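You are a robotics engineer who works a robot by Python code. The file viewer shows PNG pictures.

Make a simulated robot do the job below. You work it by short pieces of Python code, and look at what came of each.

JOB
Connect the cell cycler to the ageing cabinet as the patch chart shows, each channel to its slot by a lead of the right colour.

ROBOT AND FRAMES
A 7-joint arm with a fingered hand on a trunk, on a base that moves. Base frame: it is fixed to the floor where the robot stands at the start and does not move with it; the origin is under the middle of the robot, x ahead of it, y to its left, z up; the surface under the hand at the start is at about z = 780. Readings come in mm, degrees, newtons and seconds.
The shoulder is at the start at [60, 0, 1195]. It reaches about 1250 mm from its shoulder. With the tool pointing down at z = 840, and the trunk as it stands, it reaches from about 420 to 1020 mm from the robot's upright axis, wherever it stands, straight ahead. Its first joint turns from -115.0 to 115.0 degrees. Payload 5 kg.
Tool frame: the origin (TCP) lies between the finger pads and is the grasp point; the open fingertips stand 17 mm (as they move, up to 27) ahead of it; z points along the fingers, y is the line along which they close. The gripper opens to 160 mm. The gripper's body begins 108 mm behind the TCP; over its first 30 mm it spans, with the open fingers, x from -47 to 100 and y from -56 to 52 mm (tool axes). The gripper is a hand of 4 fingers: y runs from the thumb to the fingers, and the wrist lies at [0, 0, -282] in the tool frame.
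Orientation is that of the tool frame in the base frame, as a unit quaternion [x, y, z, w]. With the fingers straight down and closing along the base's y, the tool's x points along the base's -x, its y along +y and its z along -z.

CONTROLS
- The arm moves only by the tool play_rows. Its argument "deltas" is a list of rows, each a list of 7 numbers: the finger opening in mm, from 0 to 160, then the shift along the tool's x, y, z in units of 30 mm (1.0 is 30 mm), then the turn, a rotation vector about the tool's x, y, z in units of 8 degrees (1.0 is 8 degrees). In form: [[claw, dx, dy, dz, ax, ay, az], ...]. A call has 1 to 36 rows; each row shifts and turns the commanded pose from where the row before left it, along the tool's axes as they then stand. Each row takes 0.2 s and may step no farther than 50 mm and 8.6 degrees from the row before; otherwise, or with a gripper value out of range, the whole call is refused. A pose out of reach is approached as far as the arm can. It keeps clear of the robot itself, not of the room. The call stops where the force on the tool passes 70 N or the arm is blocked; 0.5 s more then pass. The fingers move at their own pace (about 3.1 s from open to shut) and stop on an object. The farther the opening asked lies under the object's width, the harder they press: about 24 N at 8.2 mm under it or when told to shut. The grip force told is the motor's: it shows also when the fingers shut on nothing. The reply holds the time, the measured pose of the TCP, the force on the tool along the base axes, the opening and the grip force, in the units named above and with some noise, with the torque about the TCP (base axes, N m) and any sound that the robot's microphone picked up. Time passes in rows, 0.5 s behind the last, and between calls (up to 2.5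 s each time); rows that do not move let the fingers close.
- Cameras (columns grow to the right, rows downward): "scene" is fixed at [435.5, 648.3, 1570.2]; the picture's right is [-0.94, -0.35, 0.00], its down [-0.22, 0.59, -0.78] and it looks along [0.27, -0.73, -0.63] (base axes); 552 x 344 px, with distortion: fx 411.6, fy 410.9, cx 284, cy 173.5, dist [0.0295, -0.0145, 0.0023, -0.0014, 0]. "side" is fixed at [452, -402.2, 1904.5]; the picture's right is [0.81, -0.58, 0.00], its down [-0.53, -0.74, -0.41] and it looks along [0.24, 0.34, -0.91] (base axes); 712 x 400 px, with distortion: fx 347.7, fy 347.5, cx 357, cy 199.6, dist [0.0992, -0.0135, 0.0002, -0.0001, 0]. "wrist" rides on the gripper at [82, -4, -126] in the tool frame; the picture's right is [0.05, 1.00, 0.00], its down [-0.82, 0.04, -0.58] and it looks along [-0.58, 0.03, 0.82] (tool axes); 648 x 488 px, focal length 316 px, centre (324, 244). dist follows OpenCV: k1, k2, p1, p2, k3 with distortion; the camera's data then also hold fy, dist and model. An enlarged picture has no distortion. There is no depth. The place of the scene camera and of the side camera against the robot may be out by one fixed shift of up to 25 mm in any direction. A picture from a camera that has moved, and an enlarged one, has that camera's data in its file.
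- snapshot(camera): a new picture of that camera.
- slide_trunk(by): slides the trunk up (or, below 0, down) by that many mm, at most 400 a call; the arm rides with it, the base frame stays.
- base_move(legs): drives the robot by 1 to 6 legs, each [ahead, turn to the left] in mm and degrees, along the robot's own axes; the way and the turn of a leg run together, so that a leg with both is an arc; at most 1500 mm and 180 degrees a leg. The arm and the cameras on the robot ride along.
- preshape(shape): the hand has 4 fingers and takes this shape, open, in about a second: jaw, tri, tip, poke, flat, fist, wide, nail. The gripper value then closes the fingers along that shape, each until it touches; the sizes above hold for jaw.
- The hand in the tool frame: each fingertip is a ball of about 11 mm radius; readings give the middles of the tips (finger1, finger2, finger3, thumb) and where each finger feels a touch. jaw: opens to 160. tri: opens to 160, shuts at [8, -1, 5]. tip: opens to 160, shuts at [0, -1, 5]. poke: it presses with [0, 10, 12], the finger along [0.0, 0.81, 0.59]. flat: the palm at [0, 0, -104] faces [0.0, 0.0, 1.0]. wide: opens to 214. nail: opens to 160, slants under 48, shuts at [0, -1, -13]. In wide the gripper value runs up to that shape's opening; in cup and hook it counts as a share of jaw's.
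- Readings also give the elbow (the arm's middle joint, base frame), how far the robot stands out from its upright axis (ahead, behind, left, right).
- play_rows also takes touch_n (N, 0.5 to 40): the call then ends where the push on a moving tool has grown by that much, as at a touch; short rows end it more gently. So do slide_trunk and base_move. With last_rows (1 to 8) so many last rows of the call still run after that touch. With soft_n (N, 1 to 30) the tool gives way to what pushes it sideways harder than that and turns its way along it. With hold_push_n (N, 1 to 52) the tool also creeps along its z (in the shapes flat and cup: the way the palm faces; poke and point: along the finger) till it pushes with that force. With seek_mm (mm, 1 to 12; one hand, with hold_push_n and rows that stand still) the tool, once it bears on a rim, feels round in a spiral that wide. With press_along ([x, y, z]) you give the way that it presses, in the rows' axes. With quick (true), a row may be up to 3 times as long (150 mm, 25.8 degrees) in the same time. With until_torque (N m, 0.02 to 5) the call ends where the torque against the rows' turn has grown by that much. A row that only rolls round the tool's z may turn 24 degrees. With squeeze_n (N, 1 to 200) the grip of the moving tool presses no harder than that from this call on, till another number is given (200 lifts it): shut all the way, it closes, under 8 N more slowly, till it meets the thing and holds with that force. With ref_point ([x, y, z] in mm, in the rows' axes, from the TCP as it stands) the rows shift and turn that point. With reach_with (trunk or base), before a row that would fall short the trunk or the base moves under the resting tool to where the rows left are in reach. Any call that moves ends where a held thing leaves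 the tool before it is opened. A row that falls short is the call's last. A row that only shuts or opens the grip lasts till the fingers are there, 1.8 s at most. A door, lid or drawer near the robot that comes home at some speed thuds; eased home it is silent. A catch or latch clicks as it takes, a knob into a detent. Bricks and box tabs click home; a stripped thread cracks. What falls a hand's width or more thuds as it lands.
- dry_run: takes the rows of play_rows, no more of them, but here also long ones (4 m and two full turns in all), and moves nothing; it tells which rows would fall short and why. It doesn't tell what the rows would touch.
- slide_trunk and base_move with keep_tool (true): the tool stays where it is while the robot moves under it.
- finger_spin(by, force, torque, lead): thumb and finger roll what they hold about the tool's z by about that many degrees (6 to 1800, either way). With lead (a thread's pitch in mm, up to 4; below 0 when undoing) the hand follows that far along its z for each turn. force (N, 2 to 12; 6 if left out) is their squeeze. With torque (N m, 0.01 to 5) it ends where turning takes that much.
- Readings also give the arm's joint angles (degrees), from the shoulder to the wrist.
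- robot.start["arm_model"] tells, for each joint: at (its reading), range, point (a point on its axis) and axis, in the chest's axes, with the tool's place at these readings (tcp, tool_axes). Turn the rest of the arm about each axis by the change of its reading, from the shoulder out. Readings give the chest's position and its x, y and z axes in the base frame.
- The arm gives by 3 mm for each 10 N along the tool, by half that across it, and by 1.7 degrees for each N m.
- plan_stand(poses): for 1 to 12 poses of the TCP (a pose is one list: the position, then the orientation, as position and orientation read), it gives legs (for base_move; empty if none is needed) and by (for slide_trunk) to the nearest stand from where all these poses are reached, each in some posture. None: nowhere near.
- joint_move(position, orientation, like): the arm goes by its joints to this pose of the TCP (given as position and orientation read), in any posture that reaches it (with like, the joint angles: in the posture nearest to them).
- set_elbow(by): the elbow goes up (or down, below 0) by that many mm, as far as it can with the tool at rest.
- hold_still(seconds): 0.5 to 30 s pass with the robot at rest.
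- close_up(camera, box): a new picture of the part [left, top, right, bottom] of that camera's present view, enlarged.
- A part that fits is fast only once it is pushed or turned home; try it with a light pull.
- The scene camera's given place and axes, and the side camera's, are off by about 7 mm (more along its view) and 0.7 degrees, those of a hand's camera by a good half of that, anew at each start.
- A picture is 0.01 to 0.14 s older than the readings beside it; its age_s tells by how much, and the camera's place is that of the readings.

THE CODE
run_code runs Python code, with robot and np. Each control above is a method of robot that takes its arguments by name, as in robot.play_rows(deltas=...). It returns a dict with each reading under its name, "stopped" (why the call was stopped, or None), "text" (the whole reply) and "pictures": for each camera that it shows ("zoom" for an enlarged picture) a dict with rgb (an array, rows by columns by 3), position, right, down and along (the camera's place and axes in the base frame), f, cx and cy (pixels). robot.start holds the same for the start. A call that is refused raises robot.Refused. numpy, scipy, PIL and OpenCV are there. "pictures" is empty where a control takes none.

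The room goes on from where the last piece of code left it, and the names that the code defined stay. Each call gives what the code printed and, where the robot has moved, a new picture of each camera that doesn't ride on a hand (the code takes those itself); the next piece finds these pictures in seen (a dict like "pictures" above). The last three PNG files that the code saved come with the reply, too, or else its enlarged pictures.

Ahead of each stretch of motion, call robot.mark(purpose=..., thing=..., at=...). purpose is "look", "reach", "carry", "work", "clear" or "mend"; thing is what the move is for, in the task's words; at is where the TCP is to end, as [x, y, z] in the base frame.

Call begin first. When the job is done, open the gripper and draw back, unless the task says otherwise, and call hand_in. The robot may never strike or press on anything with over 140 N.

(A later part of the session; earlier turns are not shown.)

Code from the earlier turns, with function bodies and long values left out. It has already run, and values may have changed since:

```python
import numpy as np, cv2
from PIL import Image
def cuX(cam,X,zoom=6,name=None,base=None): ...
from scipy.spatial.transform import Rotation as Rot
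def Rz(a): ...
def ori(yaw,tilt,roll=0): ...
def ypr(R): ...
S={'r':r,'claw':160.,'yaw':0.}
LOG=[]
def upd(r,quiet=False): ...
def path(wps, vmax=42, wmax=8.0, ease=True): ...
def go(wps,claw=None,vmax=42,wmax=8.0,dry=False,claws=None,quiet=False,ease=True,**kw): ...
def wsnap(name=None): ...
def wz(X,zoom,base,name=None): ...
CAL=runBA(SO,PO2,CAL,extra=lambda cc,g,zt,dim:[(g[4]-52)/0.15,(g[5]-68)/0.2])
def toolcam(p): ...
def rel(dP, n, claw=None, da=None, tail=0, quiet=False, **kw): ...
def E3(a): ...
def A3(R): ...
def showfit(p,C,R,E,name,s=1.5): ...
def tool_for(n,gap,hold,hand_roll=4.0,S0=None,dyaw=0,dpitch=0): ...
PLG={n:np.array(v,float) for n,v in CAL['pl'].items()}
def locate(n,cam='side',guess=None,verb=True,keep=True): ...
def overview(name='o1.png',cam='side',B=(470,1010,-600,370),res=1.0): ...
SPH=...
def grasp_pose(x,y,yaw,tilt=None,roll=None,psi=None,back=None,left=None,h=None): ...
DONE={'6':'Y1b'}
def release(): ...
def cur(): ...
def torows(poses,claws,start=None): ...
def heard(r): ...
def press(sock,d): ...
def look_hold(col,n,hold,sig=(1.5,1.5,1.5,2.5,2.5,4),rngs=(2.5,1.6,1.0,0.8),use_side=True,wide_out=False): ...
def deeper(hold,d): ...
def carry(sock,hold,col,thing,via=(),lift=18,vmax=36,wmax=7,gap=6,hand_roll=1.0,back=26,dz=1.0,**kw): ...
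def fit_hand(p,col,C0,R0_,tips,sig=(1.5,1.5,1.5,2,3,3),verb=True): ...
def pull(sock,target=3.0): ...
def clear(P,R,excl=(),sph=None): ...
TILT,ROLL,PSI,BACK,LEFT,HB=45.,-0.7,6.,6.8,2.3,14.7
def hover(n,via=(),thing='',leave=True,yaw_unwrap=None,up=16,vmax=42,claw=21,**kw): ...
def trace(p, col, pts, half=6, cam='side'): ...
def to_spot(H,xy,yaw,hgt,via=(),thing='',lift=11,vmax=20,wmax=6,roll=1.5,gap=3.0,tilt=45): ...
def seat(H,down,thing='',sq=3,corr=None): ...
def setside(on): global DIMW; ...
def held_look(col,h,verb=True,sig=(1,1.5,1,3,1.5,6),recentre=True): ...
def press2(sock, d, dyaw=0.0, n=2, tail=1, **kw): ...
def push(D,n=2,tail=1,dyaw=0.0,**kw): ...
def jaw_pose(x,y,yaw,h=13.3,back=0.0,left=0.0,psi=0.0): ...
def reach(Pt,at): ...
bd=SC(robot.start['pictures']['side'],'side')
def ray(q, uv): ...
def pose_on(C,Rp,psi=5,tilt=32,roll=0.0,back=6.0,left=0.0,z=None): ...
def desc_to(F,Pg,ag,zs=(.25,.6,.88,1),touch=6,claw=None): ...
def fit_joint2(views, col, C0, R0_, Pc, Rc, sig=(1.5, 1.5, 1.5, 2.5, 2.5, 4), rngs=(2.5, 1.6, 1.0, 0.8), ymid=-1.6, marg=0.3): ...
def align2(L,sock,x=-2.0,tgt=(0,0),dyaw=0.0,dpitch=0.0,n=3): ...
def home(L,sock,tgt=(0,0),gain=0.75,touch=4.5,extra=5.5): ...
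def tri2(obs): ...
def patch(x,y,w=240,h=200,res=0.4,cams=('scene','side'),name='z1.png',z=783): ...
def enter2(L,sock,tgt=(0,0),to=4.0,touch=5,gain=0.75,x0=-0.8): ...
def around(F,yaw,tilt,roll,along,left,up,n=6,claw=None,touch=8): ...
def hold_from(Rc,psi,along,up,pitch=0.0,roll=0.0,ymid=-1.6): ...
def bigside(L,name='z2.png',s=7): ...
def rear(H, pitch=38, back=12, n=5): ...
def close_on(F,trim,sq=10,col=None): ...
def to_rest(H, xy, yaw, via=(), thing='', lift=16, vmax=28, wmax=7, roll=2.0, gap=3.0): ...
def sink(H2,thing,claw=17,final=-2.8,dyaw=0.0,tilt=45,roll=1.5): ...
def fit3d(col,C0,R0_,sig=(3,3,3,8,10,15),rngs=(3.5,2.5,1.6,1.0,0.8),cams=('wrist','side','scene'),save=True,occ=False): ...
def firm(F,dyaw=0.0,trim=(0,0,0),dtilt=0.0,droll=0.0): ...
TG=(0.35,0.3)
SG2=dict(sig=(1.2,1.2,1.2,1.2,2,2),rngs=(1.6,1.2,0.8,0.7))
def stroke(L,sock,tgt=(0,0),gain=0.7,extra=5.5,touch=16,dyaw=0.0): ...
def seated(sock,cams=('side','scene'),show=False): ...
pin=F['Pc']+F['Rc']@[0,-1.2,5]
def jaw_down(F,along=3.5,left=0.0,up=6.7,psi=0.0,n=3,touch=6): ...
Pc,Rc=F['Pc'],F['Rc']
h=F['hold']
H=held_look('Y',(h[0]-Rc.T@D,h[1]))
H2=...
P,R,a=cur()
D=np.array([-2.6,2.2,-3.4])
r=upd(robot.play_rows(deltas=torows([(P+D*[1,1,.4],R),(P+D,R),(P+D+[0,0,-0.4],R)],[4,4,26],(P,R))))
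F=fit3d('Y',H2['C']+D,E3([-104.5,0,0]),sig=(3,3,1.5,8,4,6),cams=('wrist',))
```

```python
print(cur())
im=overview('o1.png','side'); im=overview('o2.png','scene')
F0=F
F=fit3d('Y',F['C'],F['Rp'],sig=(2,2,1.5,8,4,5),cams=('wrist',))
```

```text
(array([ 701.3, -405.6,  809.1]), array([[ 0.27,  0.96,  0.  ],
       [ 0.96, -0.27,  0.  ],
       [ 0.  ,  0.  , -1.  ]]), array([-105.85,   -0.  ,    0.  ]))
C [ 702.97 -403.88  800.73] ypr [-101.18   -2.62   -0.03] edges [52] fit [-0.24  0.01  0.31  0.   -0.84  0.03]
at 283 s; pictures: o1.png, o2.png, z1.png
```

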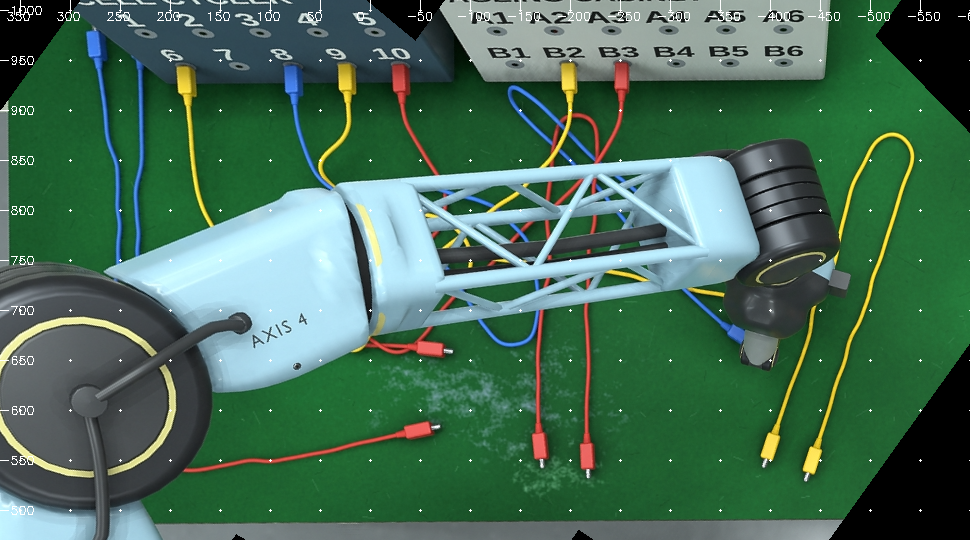

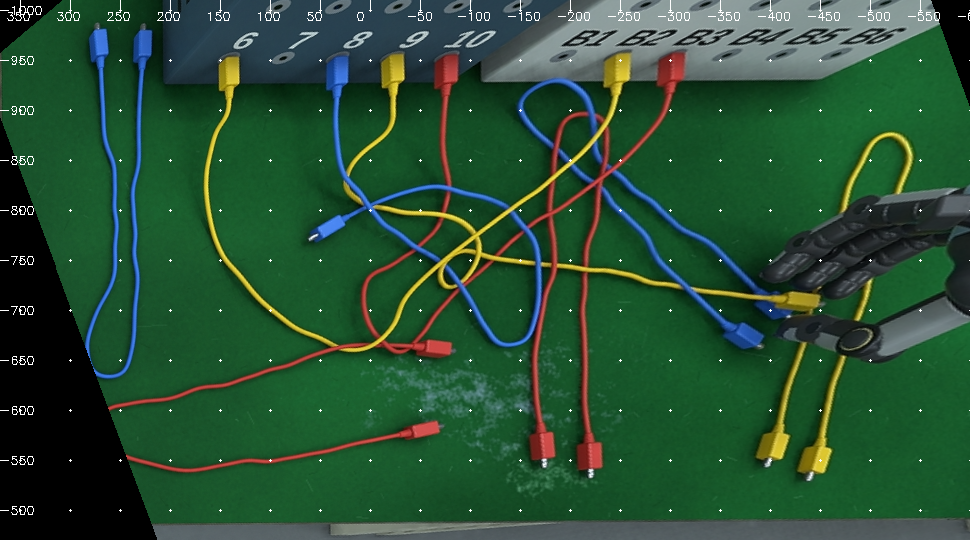

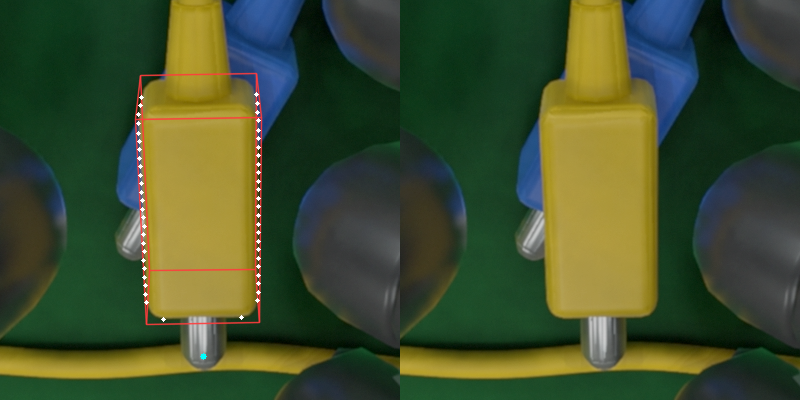

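```python
PLG['Y2a']=np.array([703.0,-404.0,-101.2])
Rp_=E3([-101.2,0,0]); C_=np.array([703.0,-404.0,800.4])
Pg,ag=pose_on(C_,Rp_,psi=6.5,tilt=45,roll=2.0,back=6.8,z=803.6); print(Pg,ag,clear(Pg,ori(*ag),['Y2a']))
print(reach(Pg,ag))
robot.mark(purpose='reach',thing='yellow lead, plug for slot B6',at=[float(x) for x in Pg])
r=rel([0,4,30],3,claw=34)
r=upd(robot.preshape(shape='tip')); S['claw']=160
f=Rz(ag[0])[:,0]; Ph=Pg+[0,0,17]-2*f
wps=[[*(Ph+[0,0,24]-8*f),ag[0]-3,28,1.2],[*Ph,*ag]]
print(go(wps,dry=True,vmax=12,wmax=4.2))
r=go(wps,claw=21,vmax=12,wmax=4.2); print(r['fingertips'],r.get('touch'))
F=fit3d('Y',C_,Rp_,sig=(2,2,1.5,5,3,4),cams=('wrist',))
pin=F['Pc']+F['Rc']@[0,-1.2,5]; print(F['Rp'].T@(pin-F['C']))
```

```text
[ 705.68 -393.89  807.18] [-94.7  45.    2. ] [(2.5, 'Bl3a', 3), (2.9, 'Bl3b', 0), (75.0, 'Y3a', 2)]
every row is in reach
fingertips at the last pose, as now bent (base frame): [[731.0, -379.0, 783.0], [730.0, -400.0, 805.0], [726.0, -421.0, 826.0], [680.0, -395.0, 804.0]]
t 284.0 P [ 701.2 -402.4  839. ] ypr [-105.85   -0.      0.  ] F [0.6, 0.3, 0.1] M [0.03, 0.0, 0.0] w 33.4 g 0.1 stop None
t 284.9 P [ 701.4 -402.4  838.7] ypr [-105.85   -0.      0.  ] F [-0.2, -0.3, -0.9] M [0.04, 0.02, 0.0] w 159.6 g 0.1 stop None
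('every row is in reach\nfingertips at the last pose, as now bent (base frame): [[824.0, -374.0, 814.0], [794.0, -403.0, 824.0], [818.0, -417.0, 856.0], [618.0, -388.0, 818.0]]', 13)
t 288.0 P [ 706.7 -391.7  826.8] ypr [-94.6   44.96   1.82] F [0.7, 0.1, -0.2] M [0.01, -0.01, -0.03] w 23.7 g 1.2 stop None
[[29.7, 123.9, -14.6], [-0.2, 19.3, 5.5], [-29.7, 122.5, -12.6], [-0.3, -25.9, 3.3]] None
C [ 702.47 -404.84  801.08] ypr [-100.67   -7.44    1.64] edges [36] fit [ 0.92 -0.36  0.68  0.53 -7.44  1.64]
[-5.26  0.64 21.79]
at 288 s; pictures: scene, side, z1.png
```

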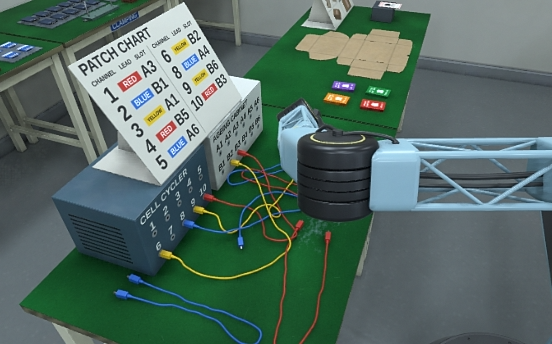

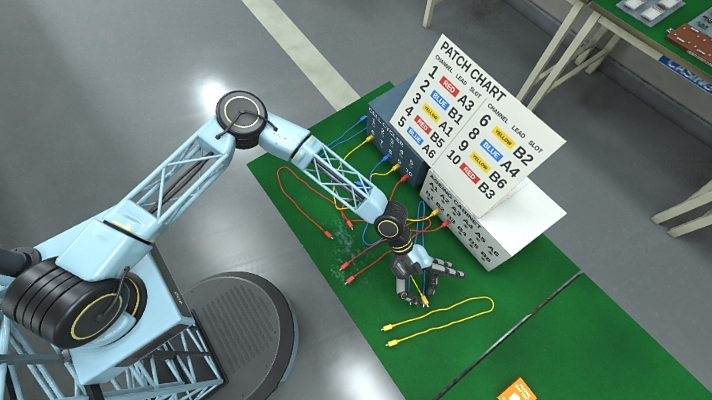

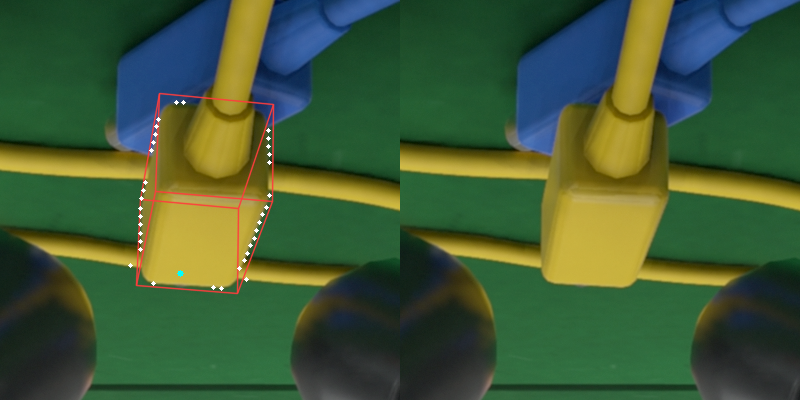

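```python
C_=np.array([702.6,-404.5,800.6]); Rp_=E3([-100.9,0,0])
Pg,ag=pose_on(C_,Rp_,psi=6.5,tilt=45,roll=2.0,back=6.8,z=803.9)
r=desc_to(F,Pg,ag,claw=19)
F=fit3d('Y',C_,E3([-100.9,-3,0]),sig=(2,2,1.5,5,3,4),cams=('wrist',))
pin=F['Pc']+F['Rc']@[0,-1.2,5]; print(F['Rp'].T@(pin-F['C']),ypr(F['Rc']),pin)
```

```text
t 289.2 P [ 705.8 -393.   807.4] ypr [-94.6   44.96   1.82] F [-0.5, 0.8, 0.8] M [0.0, -0.01, 0.02] w 20.1 g 0.1 stop None
shift [ -0.1   -0.87 -18.11] [[29.7, 125.0, -15.1], [0.5, 20.1, 5.8], [-30.4, 121.7, -12.3], [0.2, -21.9, 4.6]] None
C [ 702.8  -405.33  801.55] ypr [-101.04   -8.74    0.83] edges [34] fit [ 0.82  0.35  0.91 -0.14 -5.74  0.82]
[-7.91 -0.92  3.57] [-94.53  45.01   1.94] [ 703.45 -396.93  803.86]
at 289 s; pictures: scene, side, z1.png
```

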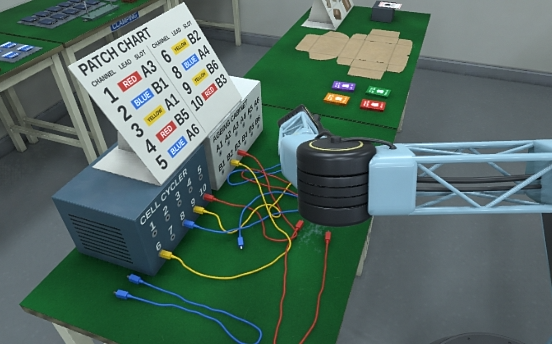

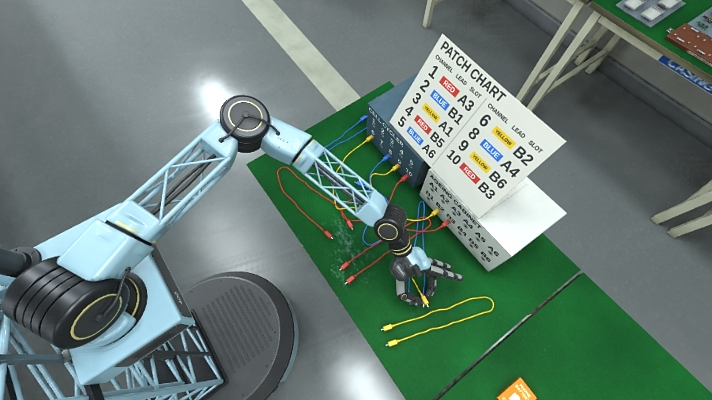

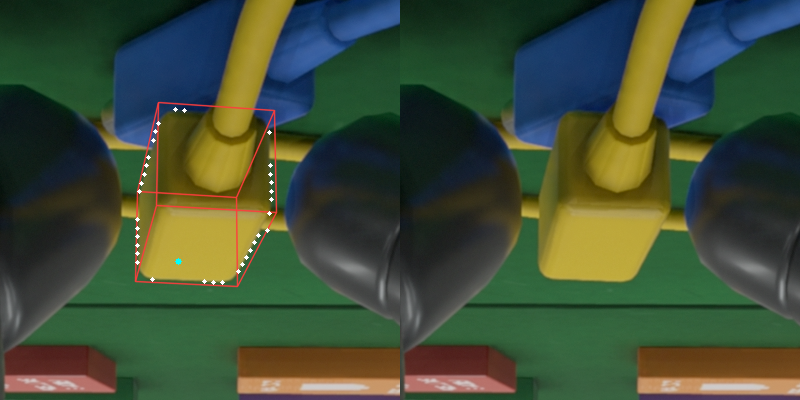

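```python
hold=firm(F,0,(0.7,0.4,-0.2))
```

```text
t 290.5 P [ 705.7 -393.2  807.7] ypr [-94.6   44.96   1.82] F [-0.8, -1.4, -0.9] M [-0.02, -0.03, 0.04] w 11.1 g 24.5 stop None
[[29.4, 112.9, -6.3], [0.7, 13.1, 5.2], [-29.8, 112.0, -4.5], [0.5, -16.8, 3.2]] [None, [0.4, 6.2, 5.4], None, [0.3, -6.9, 4.8]]
at 291 s; pictures: scene, side, z2.png
```

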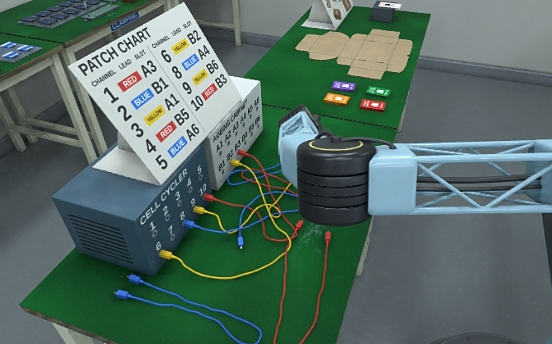

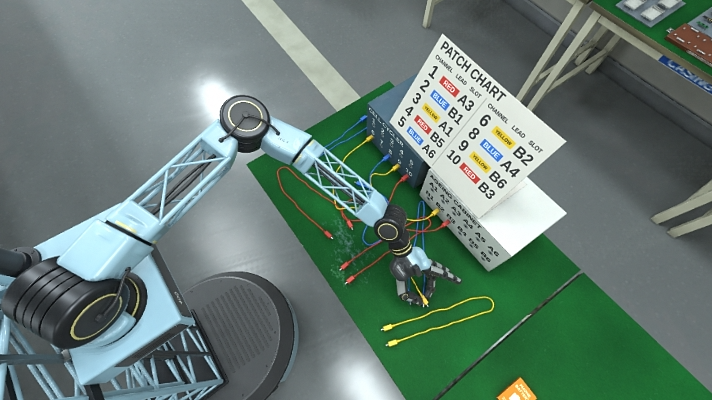

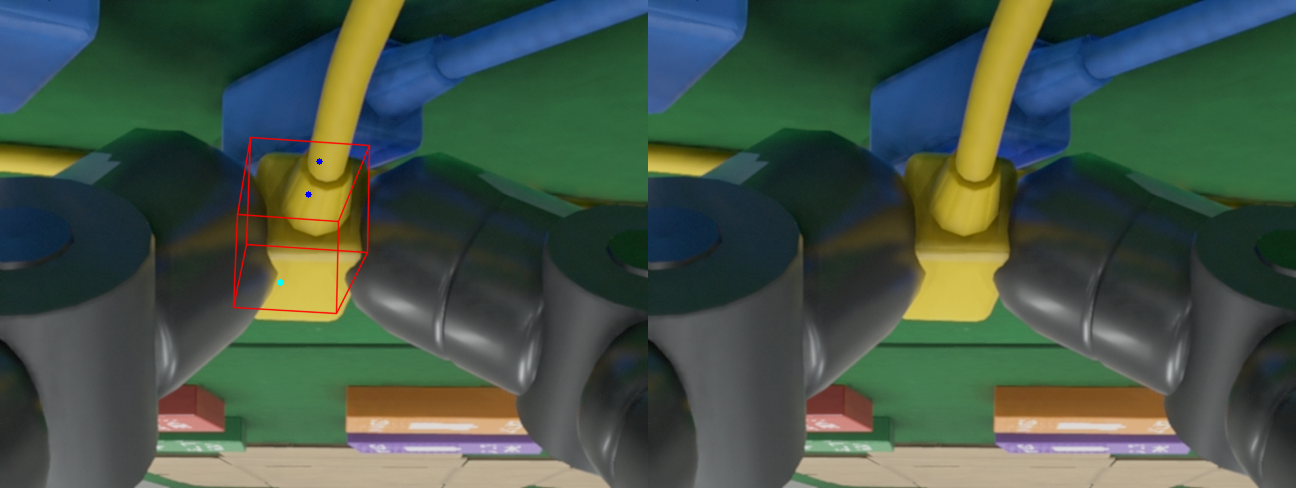

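```python
H=held_look('Y',(hold[0]+S['r'] and hold[0] if False else hold[0]+toolcam(wsnap())[1].T@np.array([0,0,1.8]),hold[1]),recentre=False,sig=(1.5,1.5,1.5,3,3,4))
Image.fromarray(np.hstack([H['im'],H['raw']])).save('z1.png')
print(tool_for('B6',7,H['hold'],hand_roll=1.0)[0], ypr(tool_for('B6',7,H['hold'],hand_roll=1.0)[1]))
```

```text
held: pinch vs plug [-6.1   2.02  1.56] plug ypr [-93.36  -4.47   0.58] psi -1.2 edge offsets thumb/finger -4.96 -4.64 n 13
[ 891.86 -410.53  828.35] [-0.93 40.56  1.  ]
at 291 s; pictures: z1.png
```

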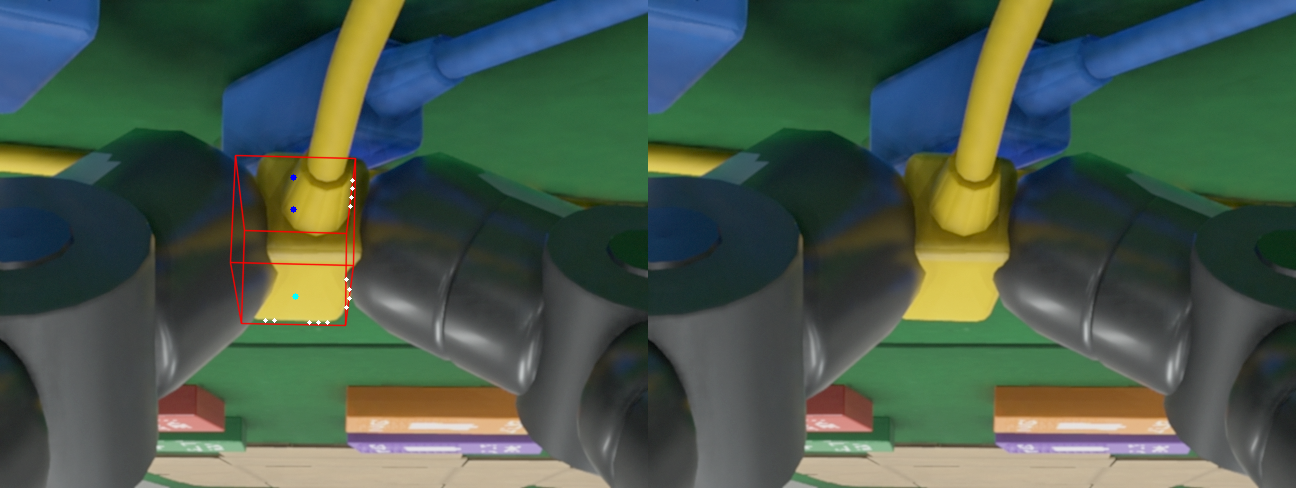

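```python
wp=wsnap(); Pc,Rc=toolcam(wp); a1=wz(Pc+Rc@[0,0,8],4,wp)
ims=[]
for dz,dy,dp in ((2.0,0.5,0),(2.4,0.6,4)):
    h1=(hold[0]+Rc.T@np.array([0,0,dz])+[0,dy,0],hold[1]@E3([0,dp,0]))
    ims.append(showfit(a1,Pc+Rc@h1[0],Rc@h1[1],[],None,s=1)[80:400,160:460]); print(A3(Rc@h1[1]))
Image.fromarray(cv2.resize(np.hstack(ims),None,fx=2,fy=2)).save('z1.png')
```

```text
[-99.41  -4.38   1.37]
[-99.31  -0.38   1.36]
at 291 s; pictures: z1.png
```

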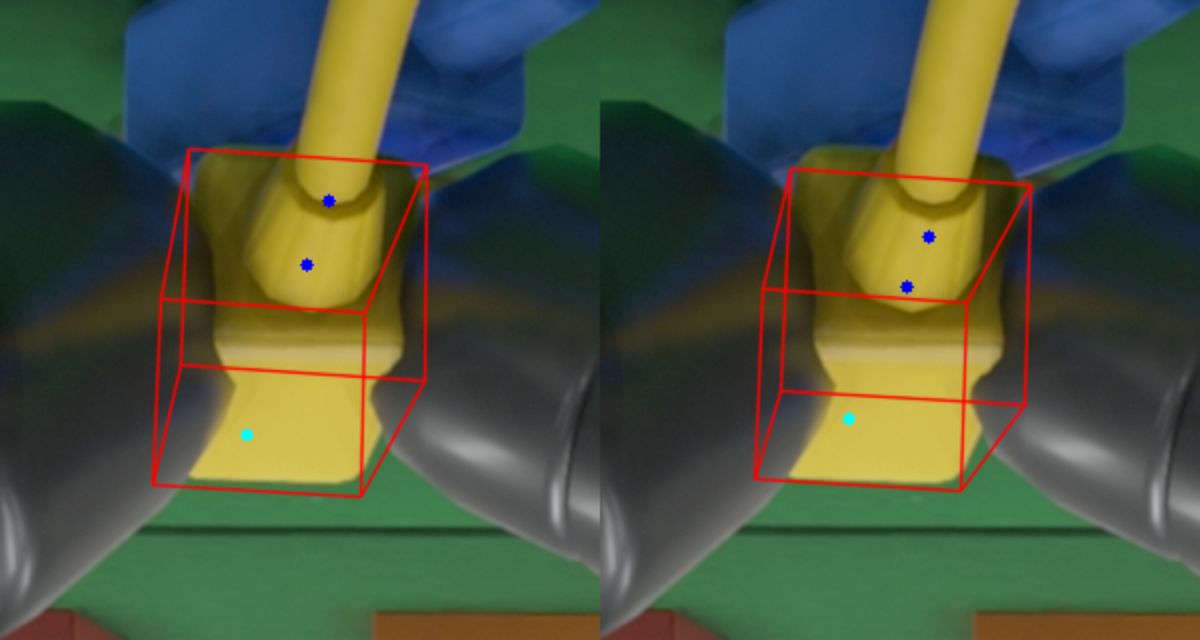

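```python
hold1=(hold[0]+Rc.T@np.array([0,0,1.9])+[0,0.5,0],hold[1]@E3([0,-0.5,0]))
via=[[735,-400,848,-55,44,1.5],[810,-408,842,-10,42,1.2]]
L=carry('B6',hold1,'Y','yellow lead, plug to slot B6',via,lift=22,gap=7,back=20,sig=(2,2,2,3,3,4))
if L: bigside(L)
```

```text
rows 18 target [ 891.7  -412.3   829.37] [ 5.09 40.04  1.  ]
t 295.2 P [ 890.  -411.3  829.7] ypr [ 4.93 40.07  1.13] F [-0.2, -0.2, -0.9] M [0.04, -0.02, -0.04] w 10.9 g 24.4 stop None
[[29.6, 96.6, 3.9], [0.7, 13.1, 5.2], [-30.0, 93.9, 3.8], [-0.6, -16.3, 2.3]] [None, [0.3, 6.3, 4.9], None, [-0.1, -6.7, 3.6]]
sockets ['A5', 'A6', 'B4'] ['A5', 'A6', 'B4', 'B5', 'B6'] edges [6, 7] fit [-1.76  0.09 -0.89 -0.78 -1.01 -0.17]
plug ypr [-0.62 -1.14 -0.18] hand [ 4.88 40.17  0.97] pinch vs plug [-4.33 -0.35  2.49] TIP-SOCKET [-10.09   1.46   1.54] sd 0.61 0.47
at 295 s; pictures: scene, side, z1.png, z2.png
```

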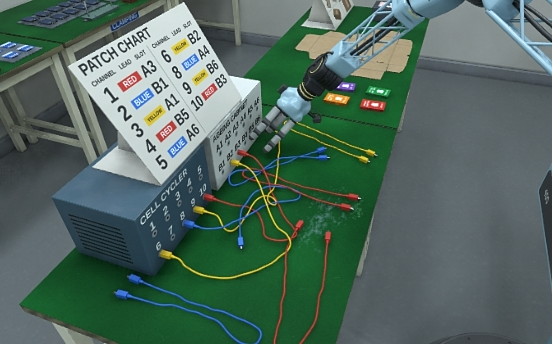

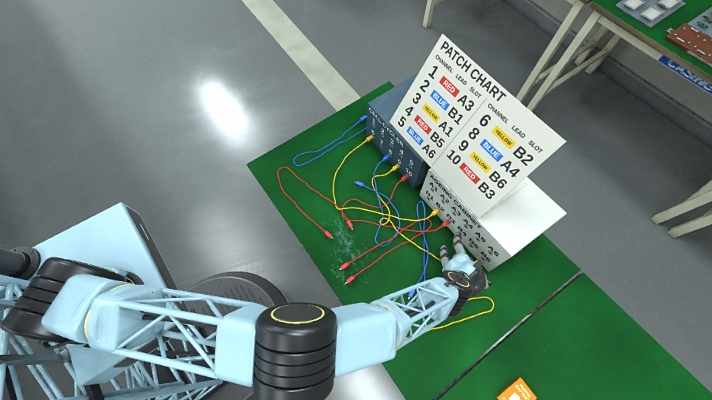

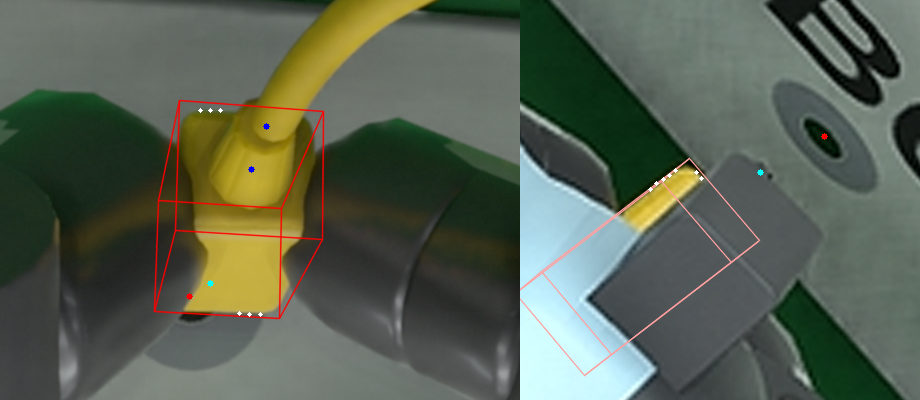

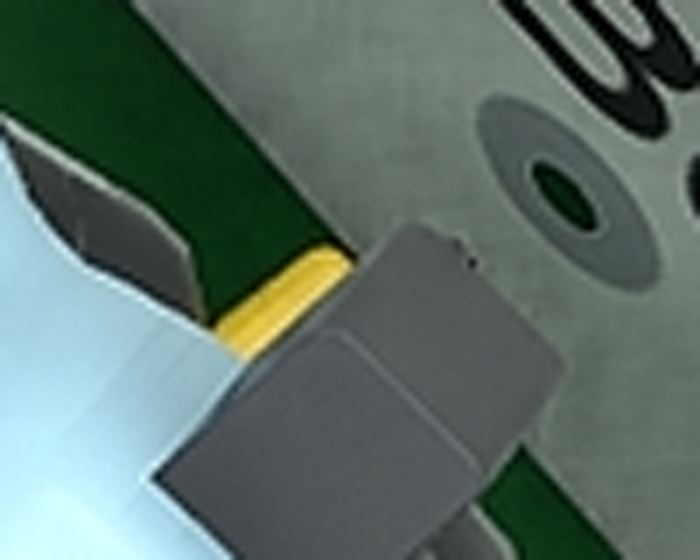

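```python
robot.mark(purpose='work',thing='yellow plug into slot B6',at=[float(x) for x in L['Pc']+[20,-1,-1]])
align2(L,'B6',x=-3.5,tgt=TG,n=2)
L=look_hold('Y','B6',L['hold'],**SG2); bigside(L)
```

```text
t 296.2 P [ 896.6 -411.8  828.3] ypr [ 4.85 40.06  0.92] F [-0.5, 0.6, 0.4] M [0.02, 0.01, -0.03] w 10.9 g 24.1 stop None
sockets ['A5', 'A6', 'B4'] ['A5', 'A6', 'B5', 'B6'] edges [6, 5] fit [ 0.07 -0.04 -0.02 -0.21  0.12 -0.04]
plug ypr [-0.81 -0.86 -0.26] hand [ 4.89 40.    0.94] pinch vs plug [-4.4  -0.33  2.51] TIP-SOCKET [-2.63  0.29  0.01] sd 0.41 0.33
at 296 s; pictures: scene, side, z1.png, z2.png
```

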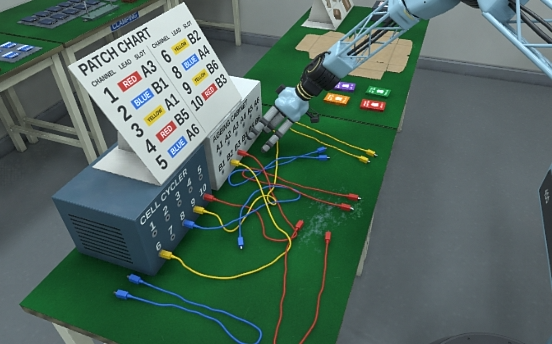

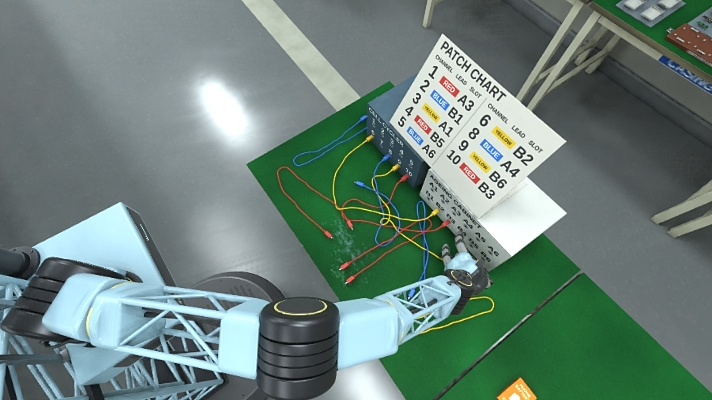

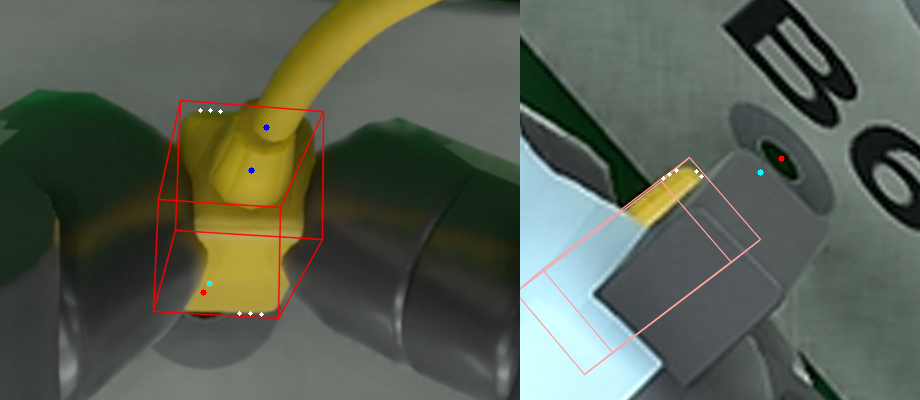

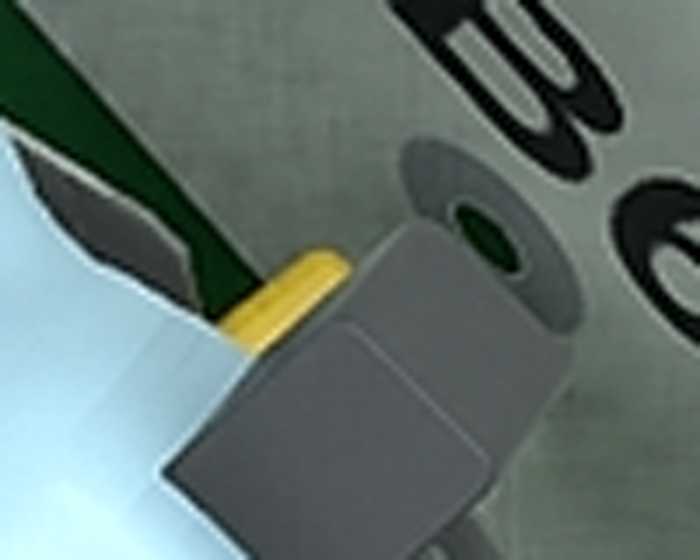

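```python
r=stroke(L,'B6',tgt=TG)
if heard(r): print('pull',pull('B6',4.5))
L2=look_hold('Y','B6',L['hold'],**SG2); bigside(L2)
```

```text
t 298.8 P [ 905.9 -410.7  827.8] ypr [ 5.64 39.95  0.76] F [-3.2, -0.2, 0.0] M [0.0, 0.0, 0.2] w 11.1 g 24.0 stop stopped in row 10: the force on the tool changed by as much as was asked; the commanded pose now lies on the row's line, as far along as the tool got
[] [None, [-0.9, 6.1, 3.5], [-36.6, 95.4, 9.7], [-0.3, -6.7, 4.0]]
sockets ['A5', 'A6', 'B4'] ['A5', 'A6', 'B5'] edges [7, 4] fit [-0.26  0.13  0.24 -0.26 -0.75  0.37]
plug ypr [-0.41 -1.66  0.06] hand [ 5.55 40.04  0.88] pinch vs plug [-4.1  -0.47  2.33] TIP-SOCKET [5.72 0.11 0.05] sd 0.43 0.32
at 299 s; pictures: scene, side, z1.png, z2.png
```

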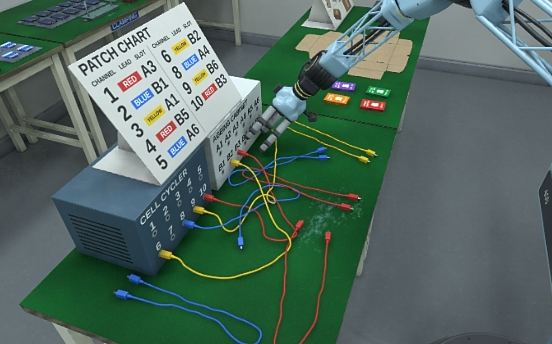

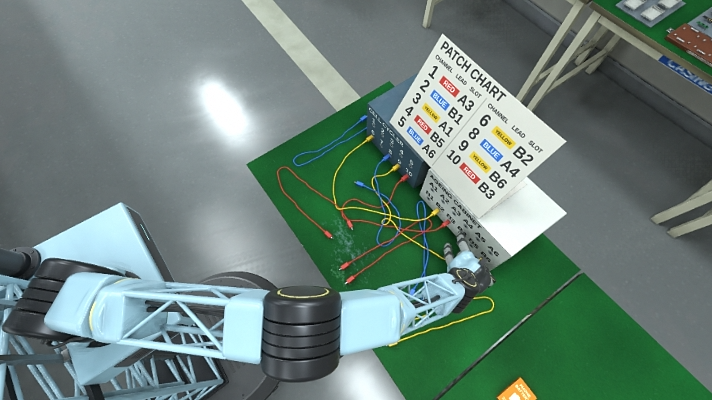

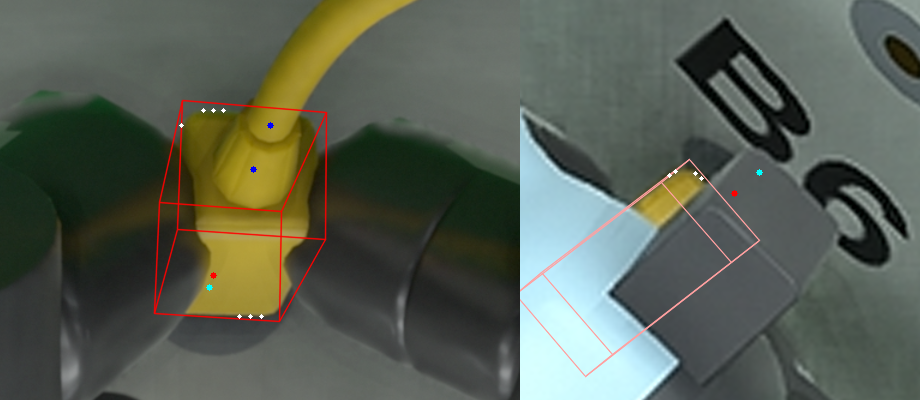

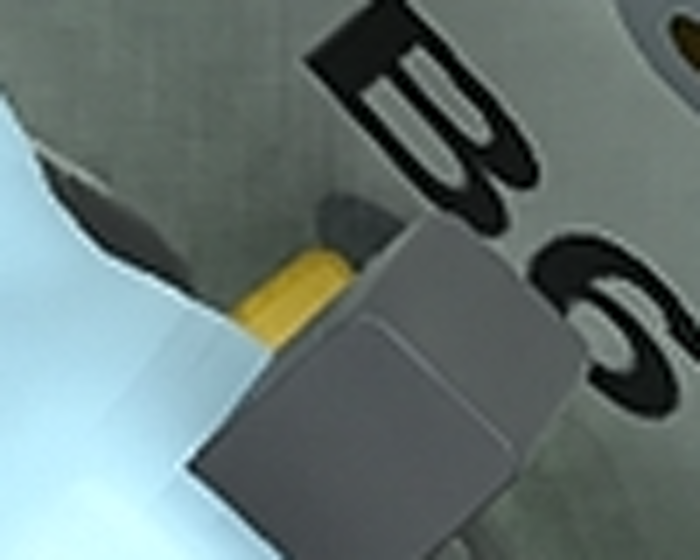

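```python
r=push([8,0,0],n=6,tail=1,dyaw=3.5,touch_n=16)
if heard(r): print('pull',pull('B6',4.5))
L2=look_hold('Y','B6',L2['hold'],**SG2); bigside(L2)
```

```text
t 300.5 P [ 911.2 -414.9  829.4] ypr [ 8.67 39.96  1.  ] F [-12.3, -1.0, 0.1] M [-0.02, 0.02, 0.05] w 11.2 g 23.8 stop None
['heard: snap'] None [None, [-0.3, 6.3, 4.1], [-37.7, 93.4, 9.8], [0.1, -7.0, 3.6]]
t 301.7 P [ 909.2 -413.6  827.4] ypr [ 8.62 40.06  0.89] F [7.1, -1.2, 0.4] M [-0.02, -0.02, -0.09] w 11.2 g 24.2 stop None
[] [6.64, -2.29, -0.54] [None, [-0.2, 6.1, 3.9], None, [-0.6, -6.7, 4.6]]
pull 6.64
sockets ['A5', 'A6', 'B4'] ['A5', 'A6', 'B5'] edges [7, 9] fit [ 0.36 -0.4  -0.24 -0.82  0.48 -0.35]
plug ypr [ 1.89 -1.32 -0.3 ] hand [ 8.66 40.18  0.84] pinch vs plug [-4.49 -0.14  2.53] TIP-SOCKET [9.44 0.32 0.26] sd 0.28 0.29
at 302 s; pictures: scene, side, z1.png, z2.png
```

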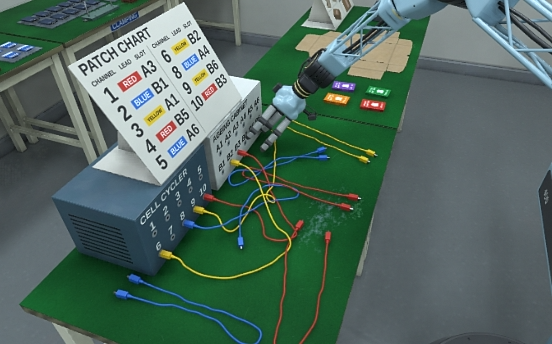

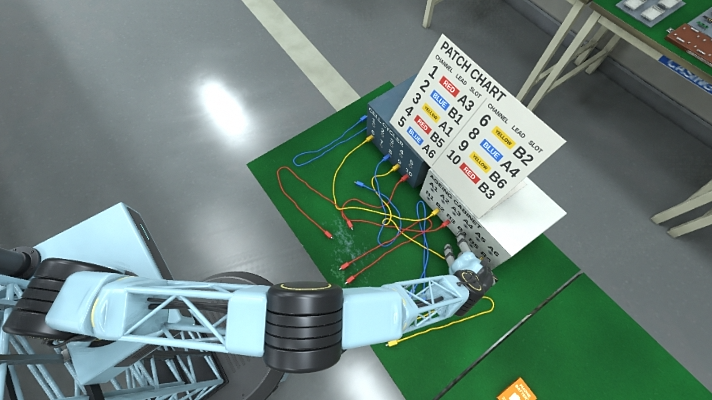

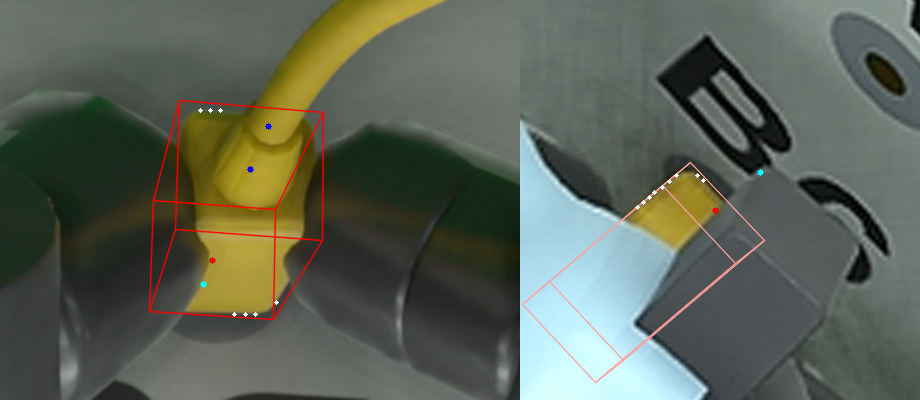

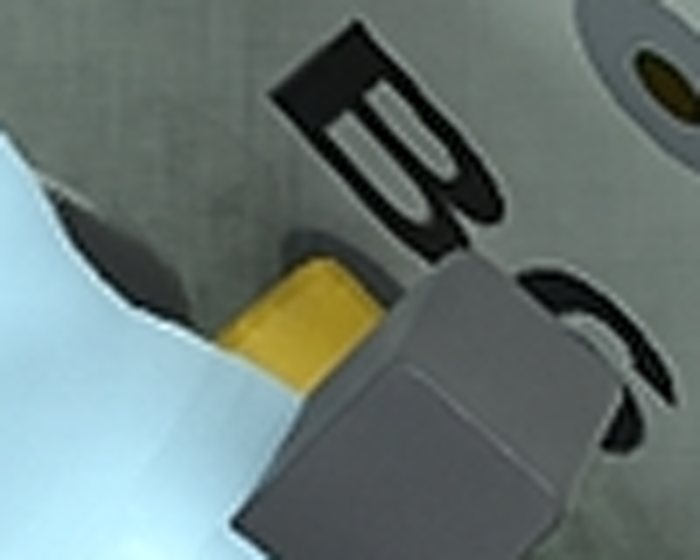

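```python
release(); DONE['B6']='Y2a'; PLG.pop('Y2a')
for n in ['R3a','R3b','R1a','R1b','Bl2a']: locate(n)
for n in ['Bl3a','Bl3b','Y3a','Y3b']: locate(n,cam='scene')
im=overview('o1.png','side'); im=overview('o2.png','scene')
```

```text
t 304.1 P [ 908.2 -413.2  829.1] ypr [ 8.62 40.06  0.89] F [-0.7, 0.4, 0.1] M [0.01, 0.0, 0.0] w 20.0 g 0.1 stop None
R3a side [ 564.62 -171.24  177.54] moved [ 0.31 -0.78 -8.29] n 55 res 0.06
R3b side [ 554.17 -217.57  182.16] moved [ 0.15  0.04 -0.62] n 52 res 0.15
R1a side [661.07 -61.44 -98.08] moved [ 0.18  0.88 -3.24] n 52 res 0.17
R1b side [579.84 -49.39 -78.64] moved [ 0.01 -0.04 -0.07] n 54 res 0.17
Bl2a side [780.79  44.4  119.59] moved [-0.06  0.08 -1.03] n 56 res 0.09
Bl3a scene [ 704.17 -401.98 -129.38] moved [-0.09  0.18 -0.03] n 54 res 0.1
Bl3b scene [ 686.57 -364.81 -159.43] moved [  8.91   7.83 -23.38] n 56 res 0.08
Y3a scene [ 563.62 -399.81  161.7 ] moved [ 0.03  0.12 -0.16] n 58 res 0.17
Y3b scene [ 549.86 -441.69  161.66] moved [ 0.04  0.09 -0.16] n 57 res 0.14
at 304 s; pictures: scene, side, o1.png, o2.png
```

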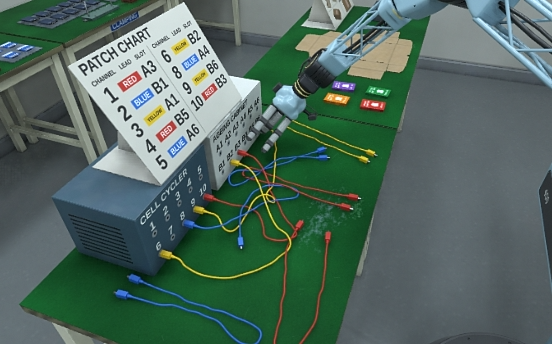

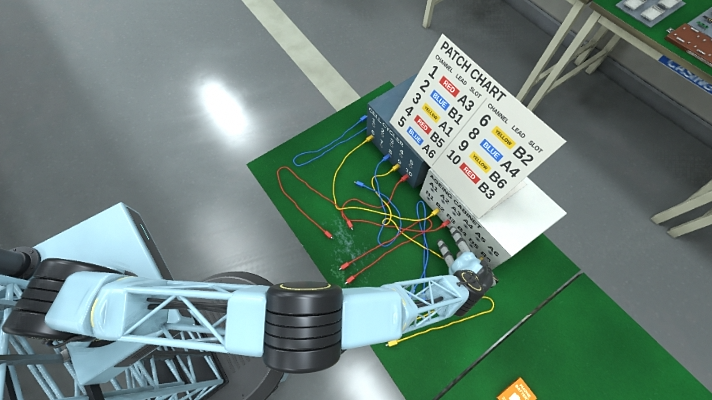

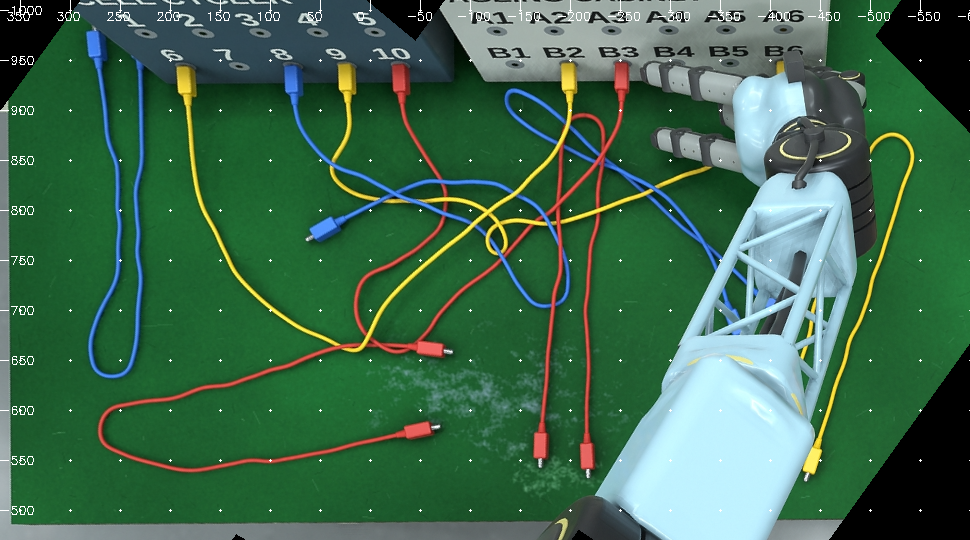

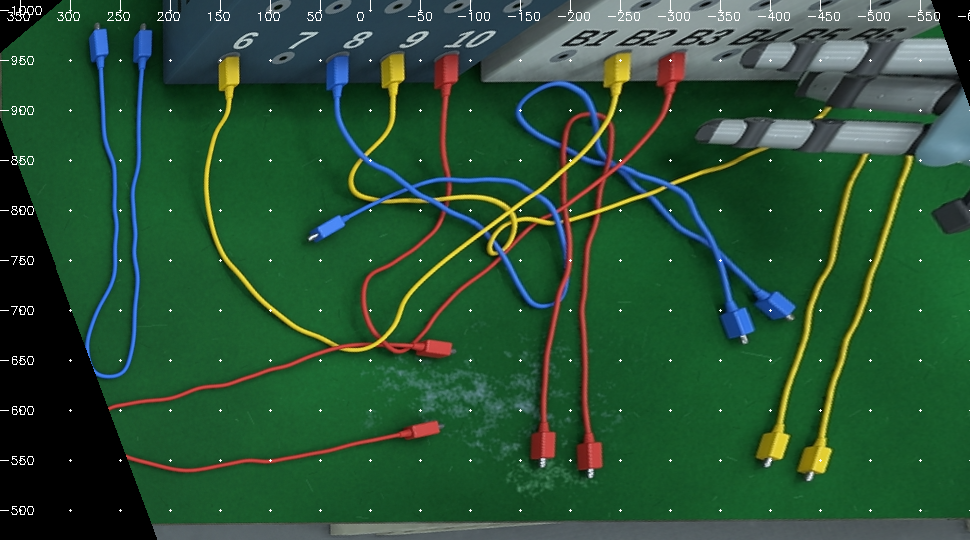

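```python
print(len(LOG)); print(LOG[-1].keys())
for i,l in enumerate(LOG):
    if 'nail' in l['text']: print(i,l['text'][:300].replace('\n',' | '))
print(LOG[-1]['text'])
print(SPH, TILT,ROLL,PSI,BACK,LEFT,HB)
```

```text
165
dict_keys(['stopped', 'text', 'clock', 'position', 'orientation', 'ft_force', 'mean force', 'ft_torque', 'grip_width', 'grasp_force', 'shape', 'fingertips', 'joint angles', 'elbow', "joints allow a turn about the tool's z of", 'trunk travel left (down, up)', 'robot x, y, heading', 'stands out', 'chest position', 'chest axes'])
0 clock: 4.4 | position: [802.0, 165.3, 881.3] | orientation: [-0.001, 0.97, -0.001, 0.243] | ft_force: [0.2, 0.5, 0.2] | ft_torque: [0.04, 0.0, 0.05] | grip_width: 26.3 | grasp_force: 0.0 | shape: nail | fingertips: [[30.1, 124.6, -14.7], [-0.7, 23.4, -10.9], [-30.8, 124.5, -15.6], [0.1, -26.1, -13.5]] | joint angles:
clock: 304.1
position: [908.2, -413.2, 829.1]
orientation: [-0.068, 0.937, 0.033, 0.341]
ft_force: [-0.7, 0.4, 0.1]
mean force: [0.27, 0.33, -0.18]
ft_torque: [0.01, 0.0, 0.0]
grip_width: 20.0
grasp_force: 0.1
shape: tip
fingertips: [[30.2, 122.1, -11.6], [0.0, 20.4, 5.9], [-30.8, 120.9, -11.3], [0.4, -21.8, 3.9]]
joint angles: [45.3, 67.2, 20.2, 74.4, -137.6, -17.4, 1.7]
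elbow: [405.5, -328.3, 1354.7]
joints allow a turn about the tool's z of: [190.0, -190.0]
trunk travel left (down, up): [-553.0, 437.0]
robot x, y, heading: [3.1, -1.0, -0.1]
stands out: [936.0, 310.0, 350.0, 497.0]
chest position: [0.1, -0.3, 1197.9]
chest axes: [[1.0, 0.0, -0.0001], [0.0, 1.0, 0.0002], [0.0001, -0.0002, 1.0]]
[[   0.   -23.     4.    13. ]
 [   0.   -41.   -22.    17. ]
 [   0.   -68.   -58.    20. ]
 [   0.    21.     6.    11. ]
 [   0.    38.   -16.    15. ]
 [   0.    62.   -50.    17. ]
 [  30.   124.   -14.    11. ]
 [ -30.   124.   -14.    11. ]
 [  36.9  136.   -11.     2. ]
 [ -36.9  136.   -11.     2. ]
 [  30.   110.   -36.    15. ]
 [ -30.   110.   -36.    15. ]
 [  30.    88.   -66.    17. ]
 [ -30.    88.   -66.    17. ]
 [  85.    -4.  -122.    20. ]] 45.0 -0.7 6.0 6.8 2.3 14.7
at 304 s; pictures: none, as the robot has not moved
```

```python
via=[[800,-385,878,-22,40,0.5],[700,-315,885,-88,39,0],[600,-245,862,-155,38,-0.5]]
Pg,ag=grasp_pose(*PLG['R3b'],psi=4,tilt=38); print(Pg,ag,clear(Pg,ori(*ag),['R3b']))
Pg,ag=grasp_pose(*PLG['R3a'],psi=4,tilt=38); print(Pg,ag,clear(Pg,ori(*ag),['R3a']))
Pg,ag=grasp_pose(*PLG['R3b'],psi=4,tilt=38); ag[0]-=360; P,R,a=cur()
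wps=[[*(P+[-30,0,28]),*a]]+via+[[*(Pg+[10,0,38]),*ag],[*(Pg+[0,0,16]),*ag]]
print(go(wps,dry=True)); print([clear(p_,R_,['R3b'])[0] for p_,R_ in path(wps)])
```

```text
[ 564.25 -220.52  799.76] [186.16  38.    -0.7 ] [(6.8, 'R3a', 1), (44.9, 'Y3a', 7), (49.6, 'Bl3b', 10)]
[ 574.42 -174.99  799.76] [181.54  38.    -0.7 ] [(3.9, 'R3b', 3), (52.1, 'R1b', 2), (56.1, 'R1a', 2)]
('every row is in reach\nfingertips at the last pose, as now bent (base frame): [[607.0, -338.0, 804.0], [562.0, -240.0, 810.0], [559.0, -342.0, 840.0], [558.0, -198.0, 812.0]]', 27)
[(4.4, 'B6', 0), (26.7, 'B6', 0), (49.5, 'B6', 0), (61.5, 'cabinet', 7), (59.1, 'cabinet', 9), (57.5, 'cabinet', 9), (56.6, 'cabinet', 9), (55.9, 'cabinet', 9), (56.0, 'cabinet', 9), (57.6, 'cabinet', 9), (61.1, 'cabinet', 9), (65.8, 'B3', 8), (66.8, 'B3', 8), (70.5, 'B3', 8), (77.7, 'B3', 8), (85.3, 'Bl3b', 3), (86.8, 'Bl3b', 3), (90.0, 'Bl3b', 3), (94.3, 'Bl3b', 3), (80.4, 'Bl3b', 6), (65.8, 'Bl3b', 6), (54.9, 'Bl3b', 6), (50.2, 'Bl3b', 6), (46.3, 'Bl3b', 8), (42.8, 'R3a', 0), (24.4, 'R3a', 0), (14.7, 'R3a', 0)]
at 304 s; pictures: scene, side
```

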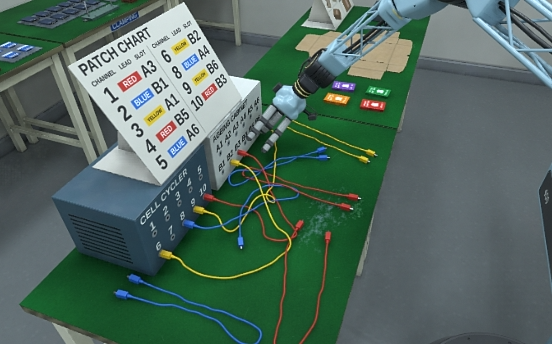

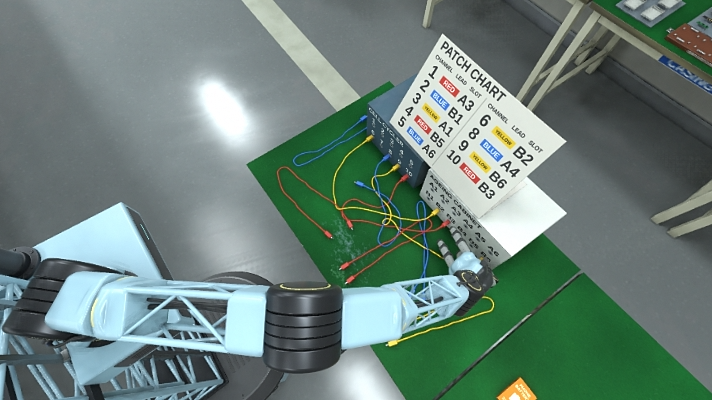

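```python
G=hover('R3b',via,'red lead, plug for slot B5',yaw_unwrap=-360,psi=4,tilt=38)
im=seated('B6'); Image.fromarray(im).save('z2.png')
```

```text
rows 27 least clearance (14.4, 'R3a', 0) at grasp [(6.8, 'R3a', 1), (44.9, 'Y3a', 7), (49.6, 'Bl3b', 10)]
t 309.9 P [ 567.5 -218.7  816.5] ypr [-173.7    38.06   -0.72] F [0.0, 0.2, -0.5] M [0.01, 0.01, -0.03] w 21.5 g 0.0 stop None
pinch vs plug centre (along, left, up) [-7.6   0.71 25.72] ball height 32.1 psi 3.9 tilt, roll [38.02 -0.64] n 43 C [ 556.28 -216.46  786.16]
B6 face-socket [-0.3   0.27  0.01] ypr [-0.47 -1.85 -0.18] edges [54, 56]
at 310 s; pictures: scene, side, z1.png, z2.png
```

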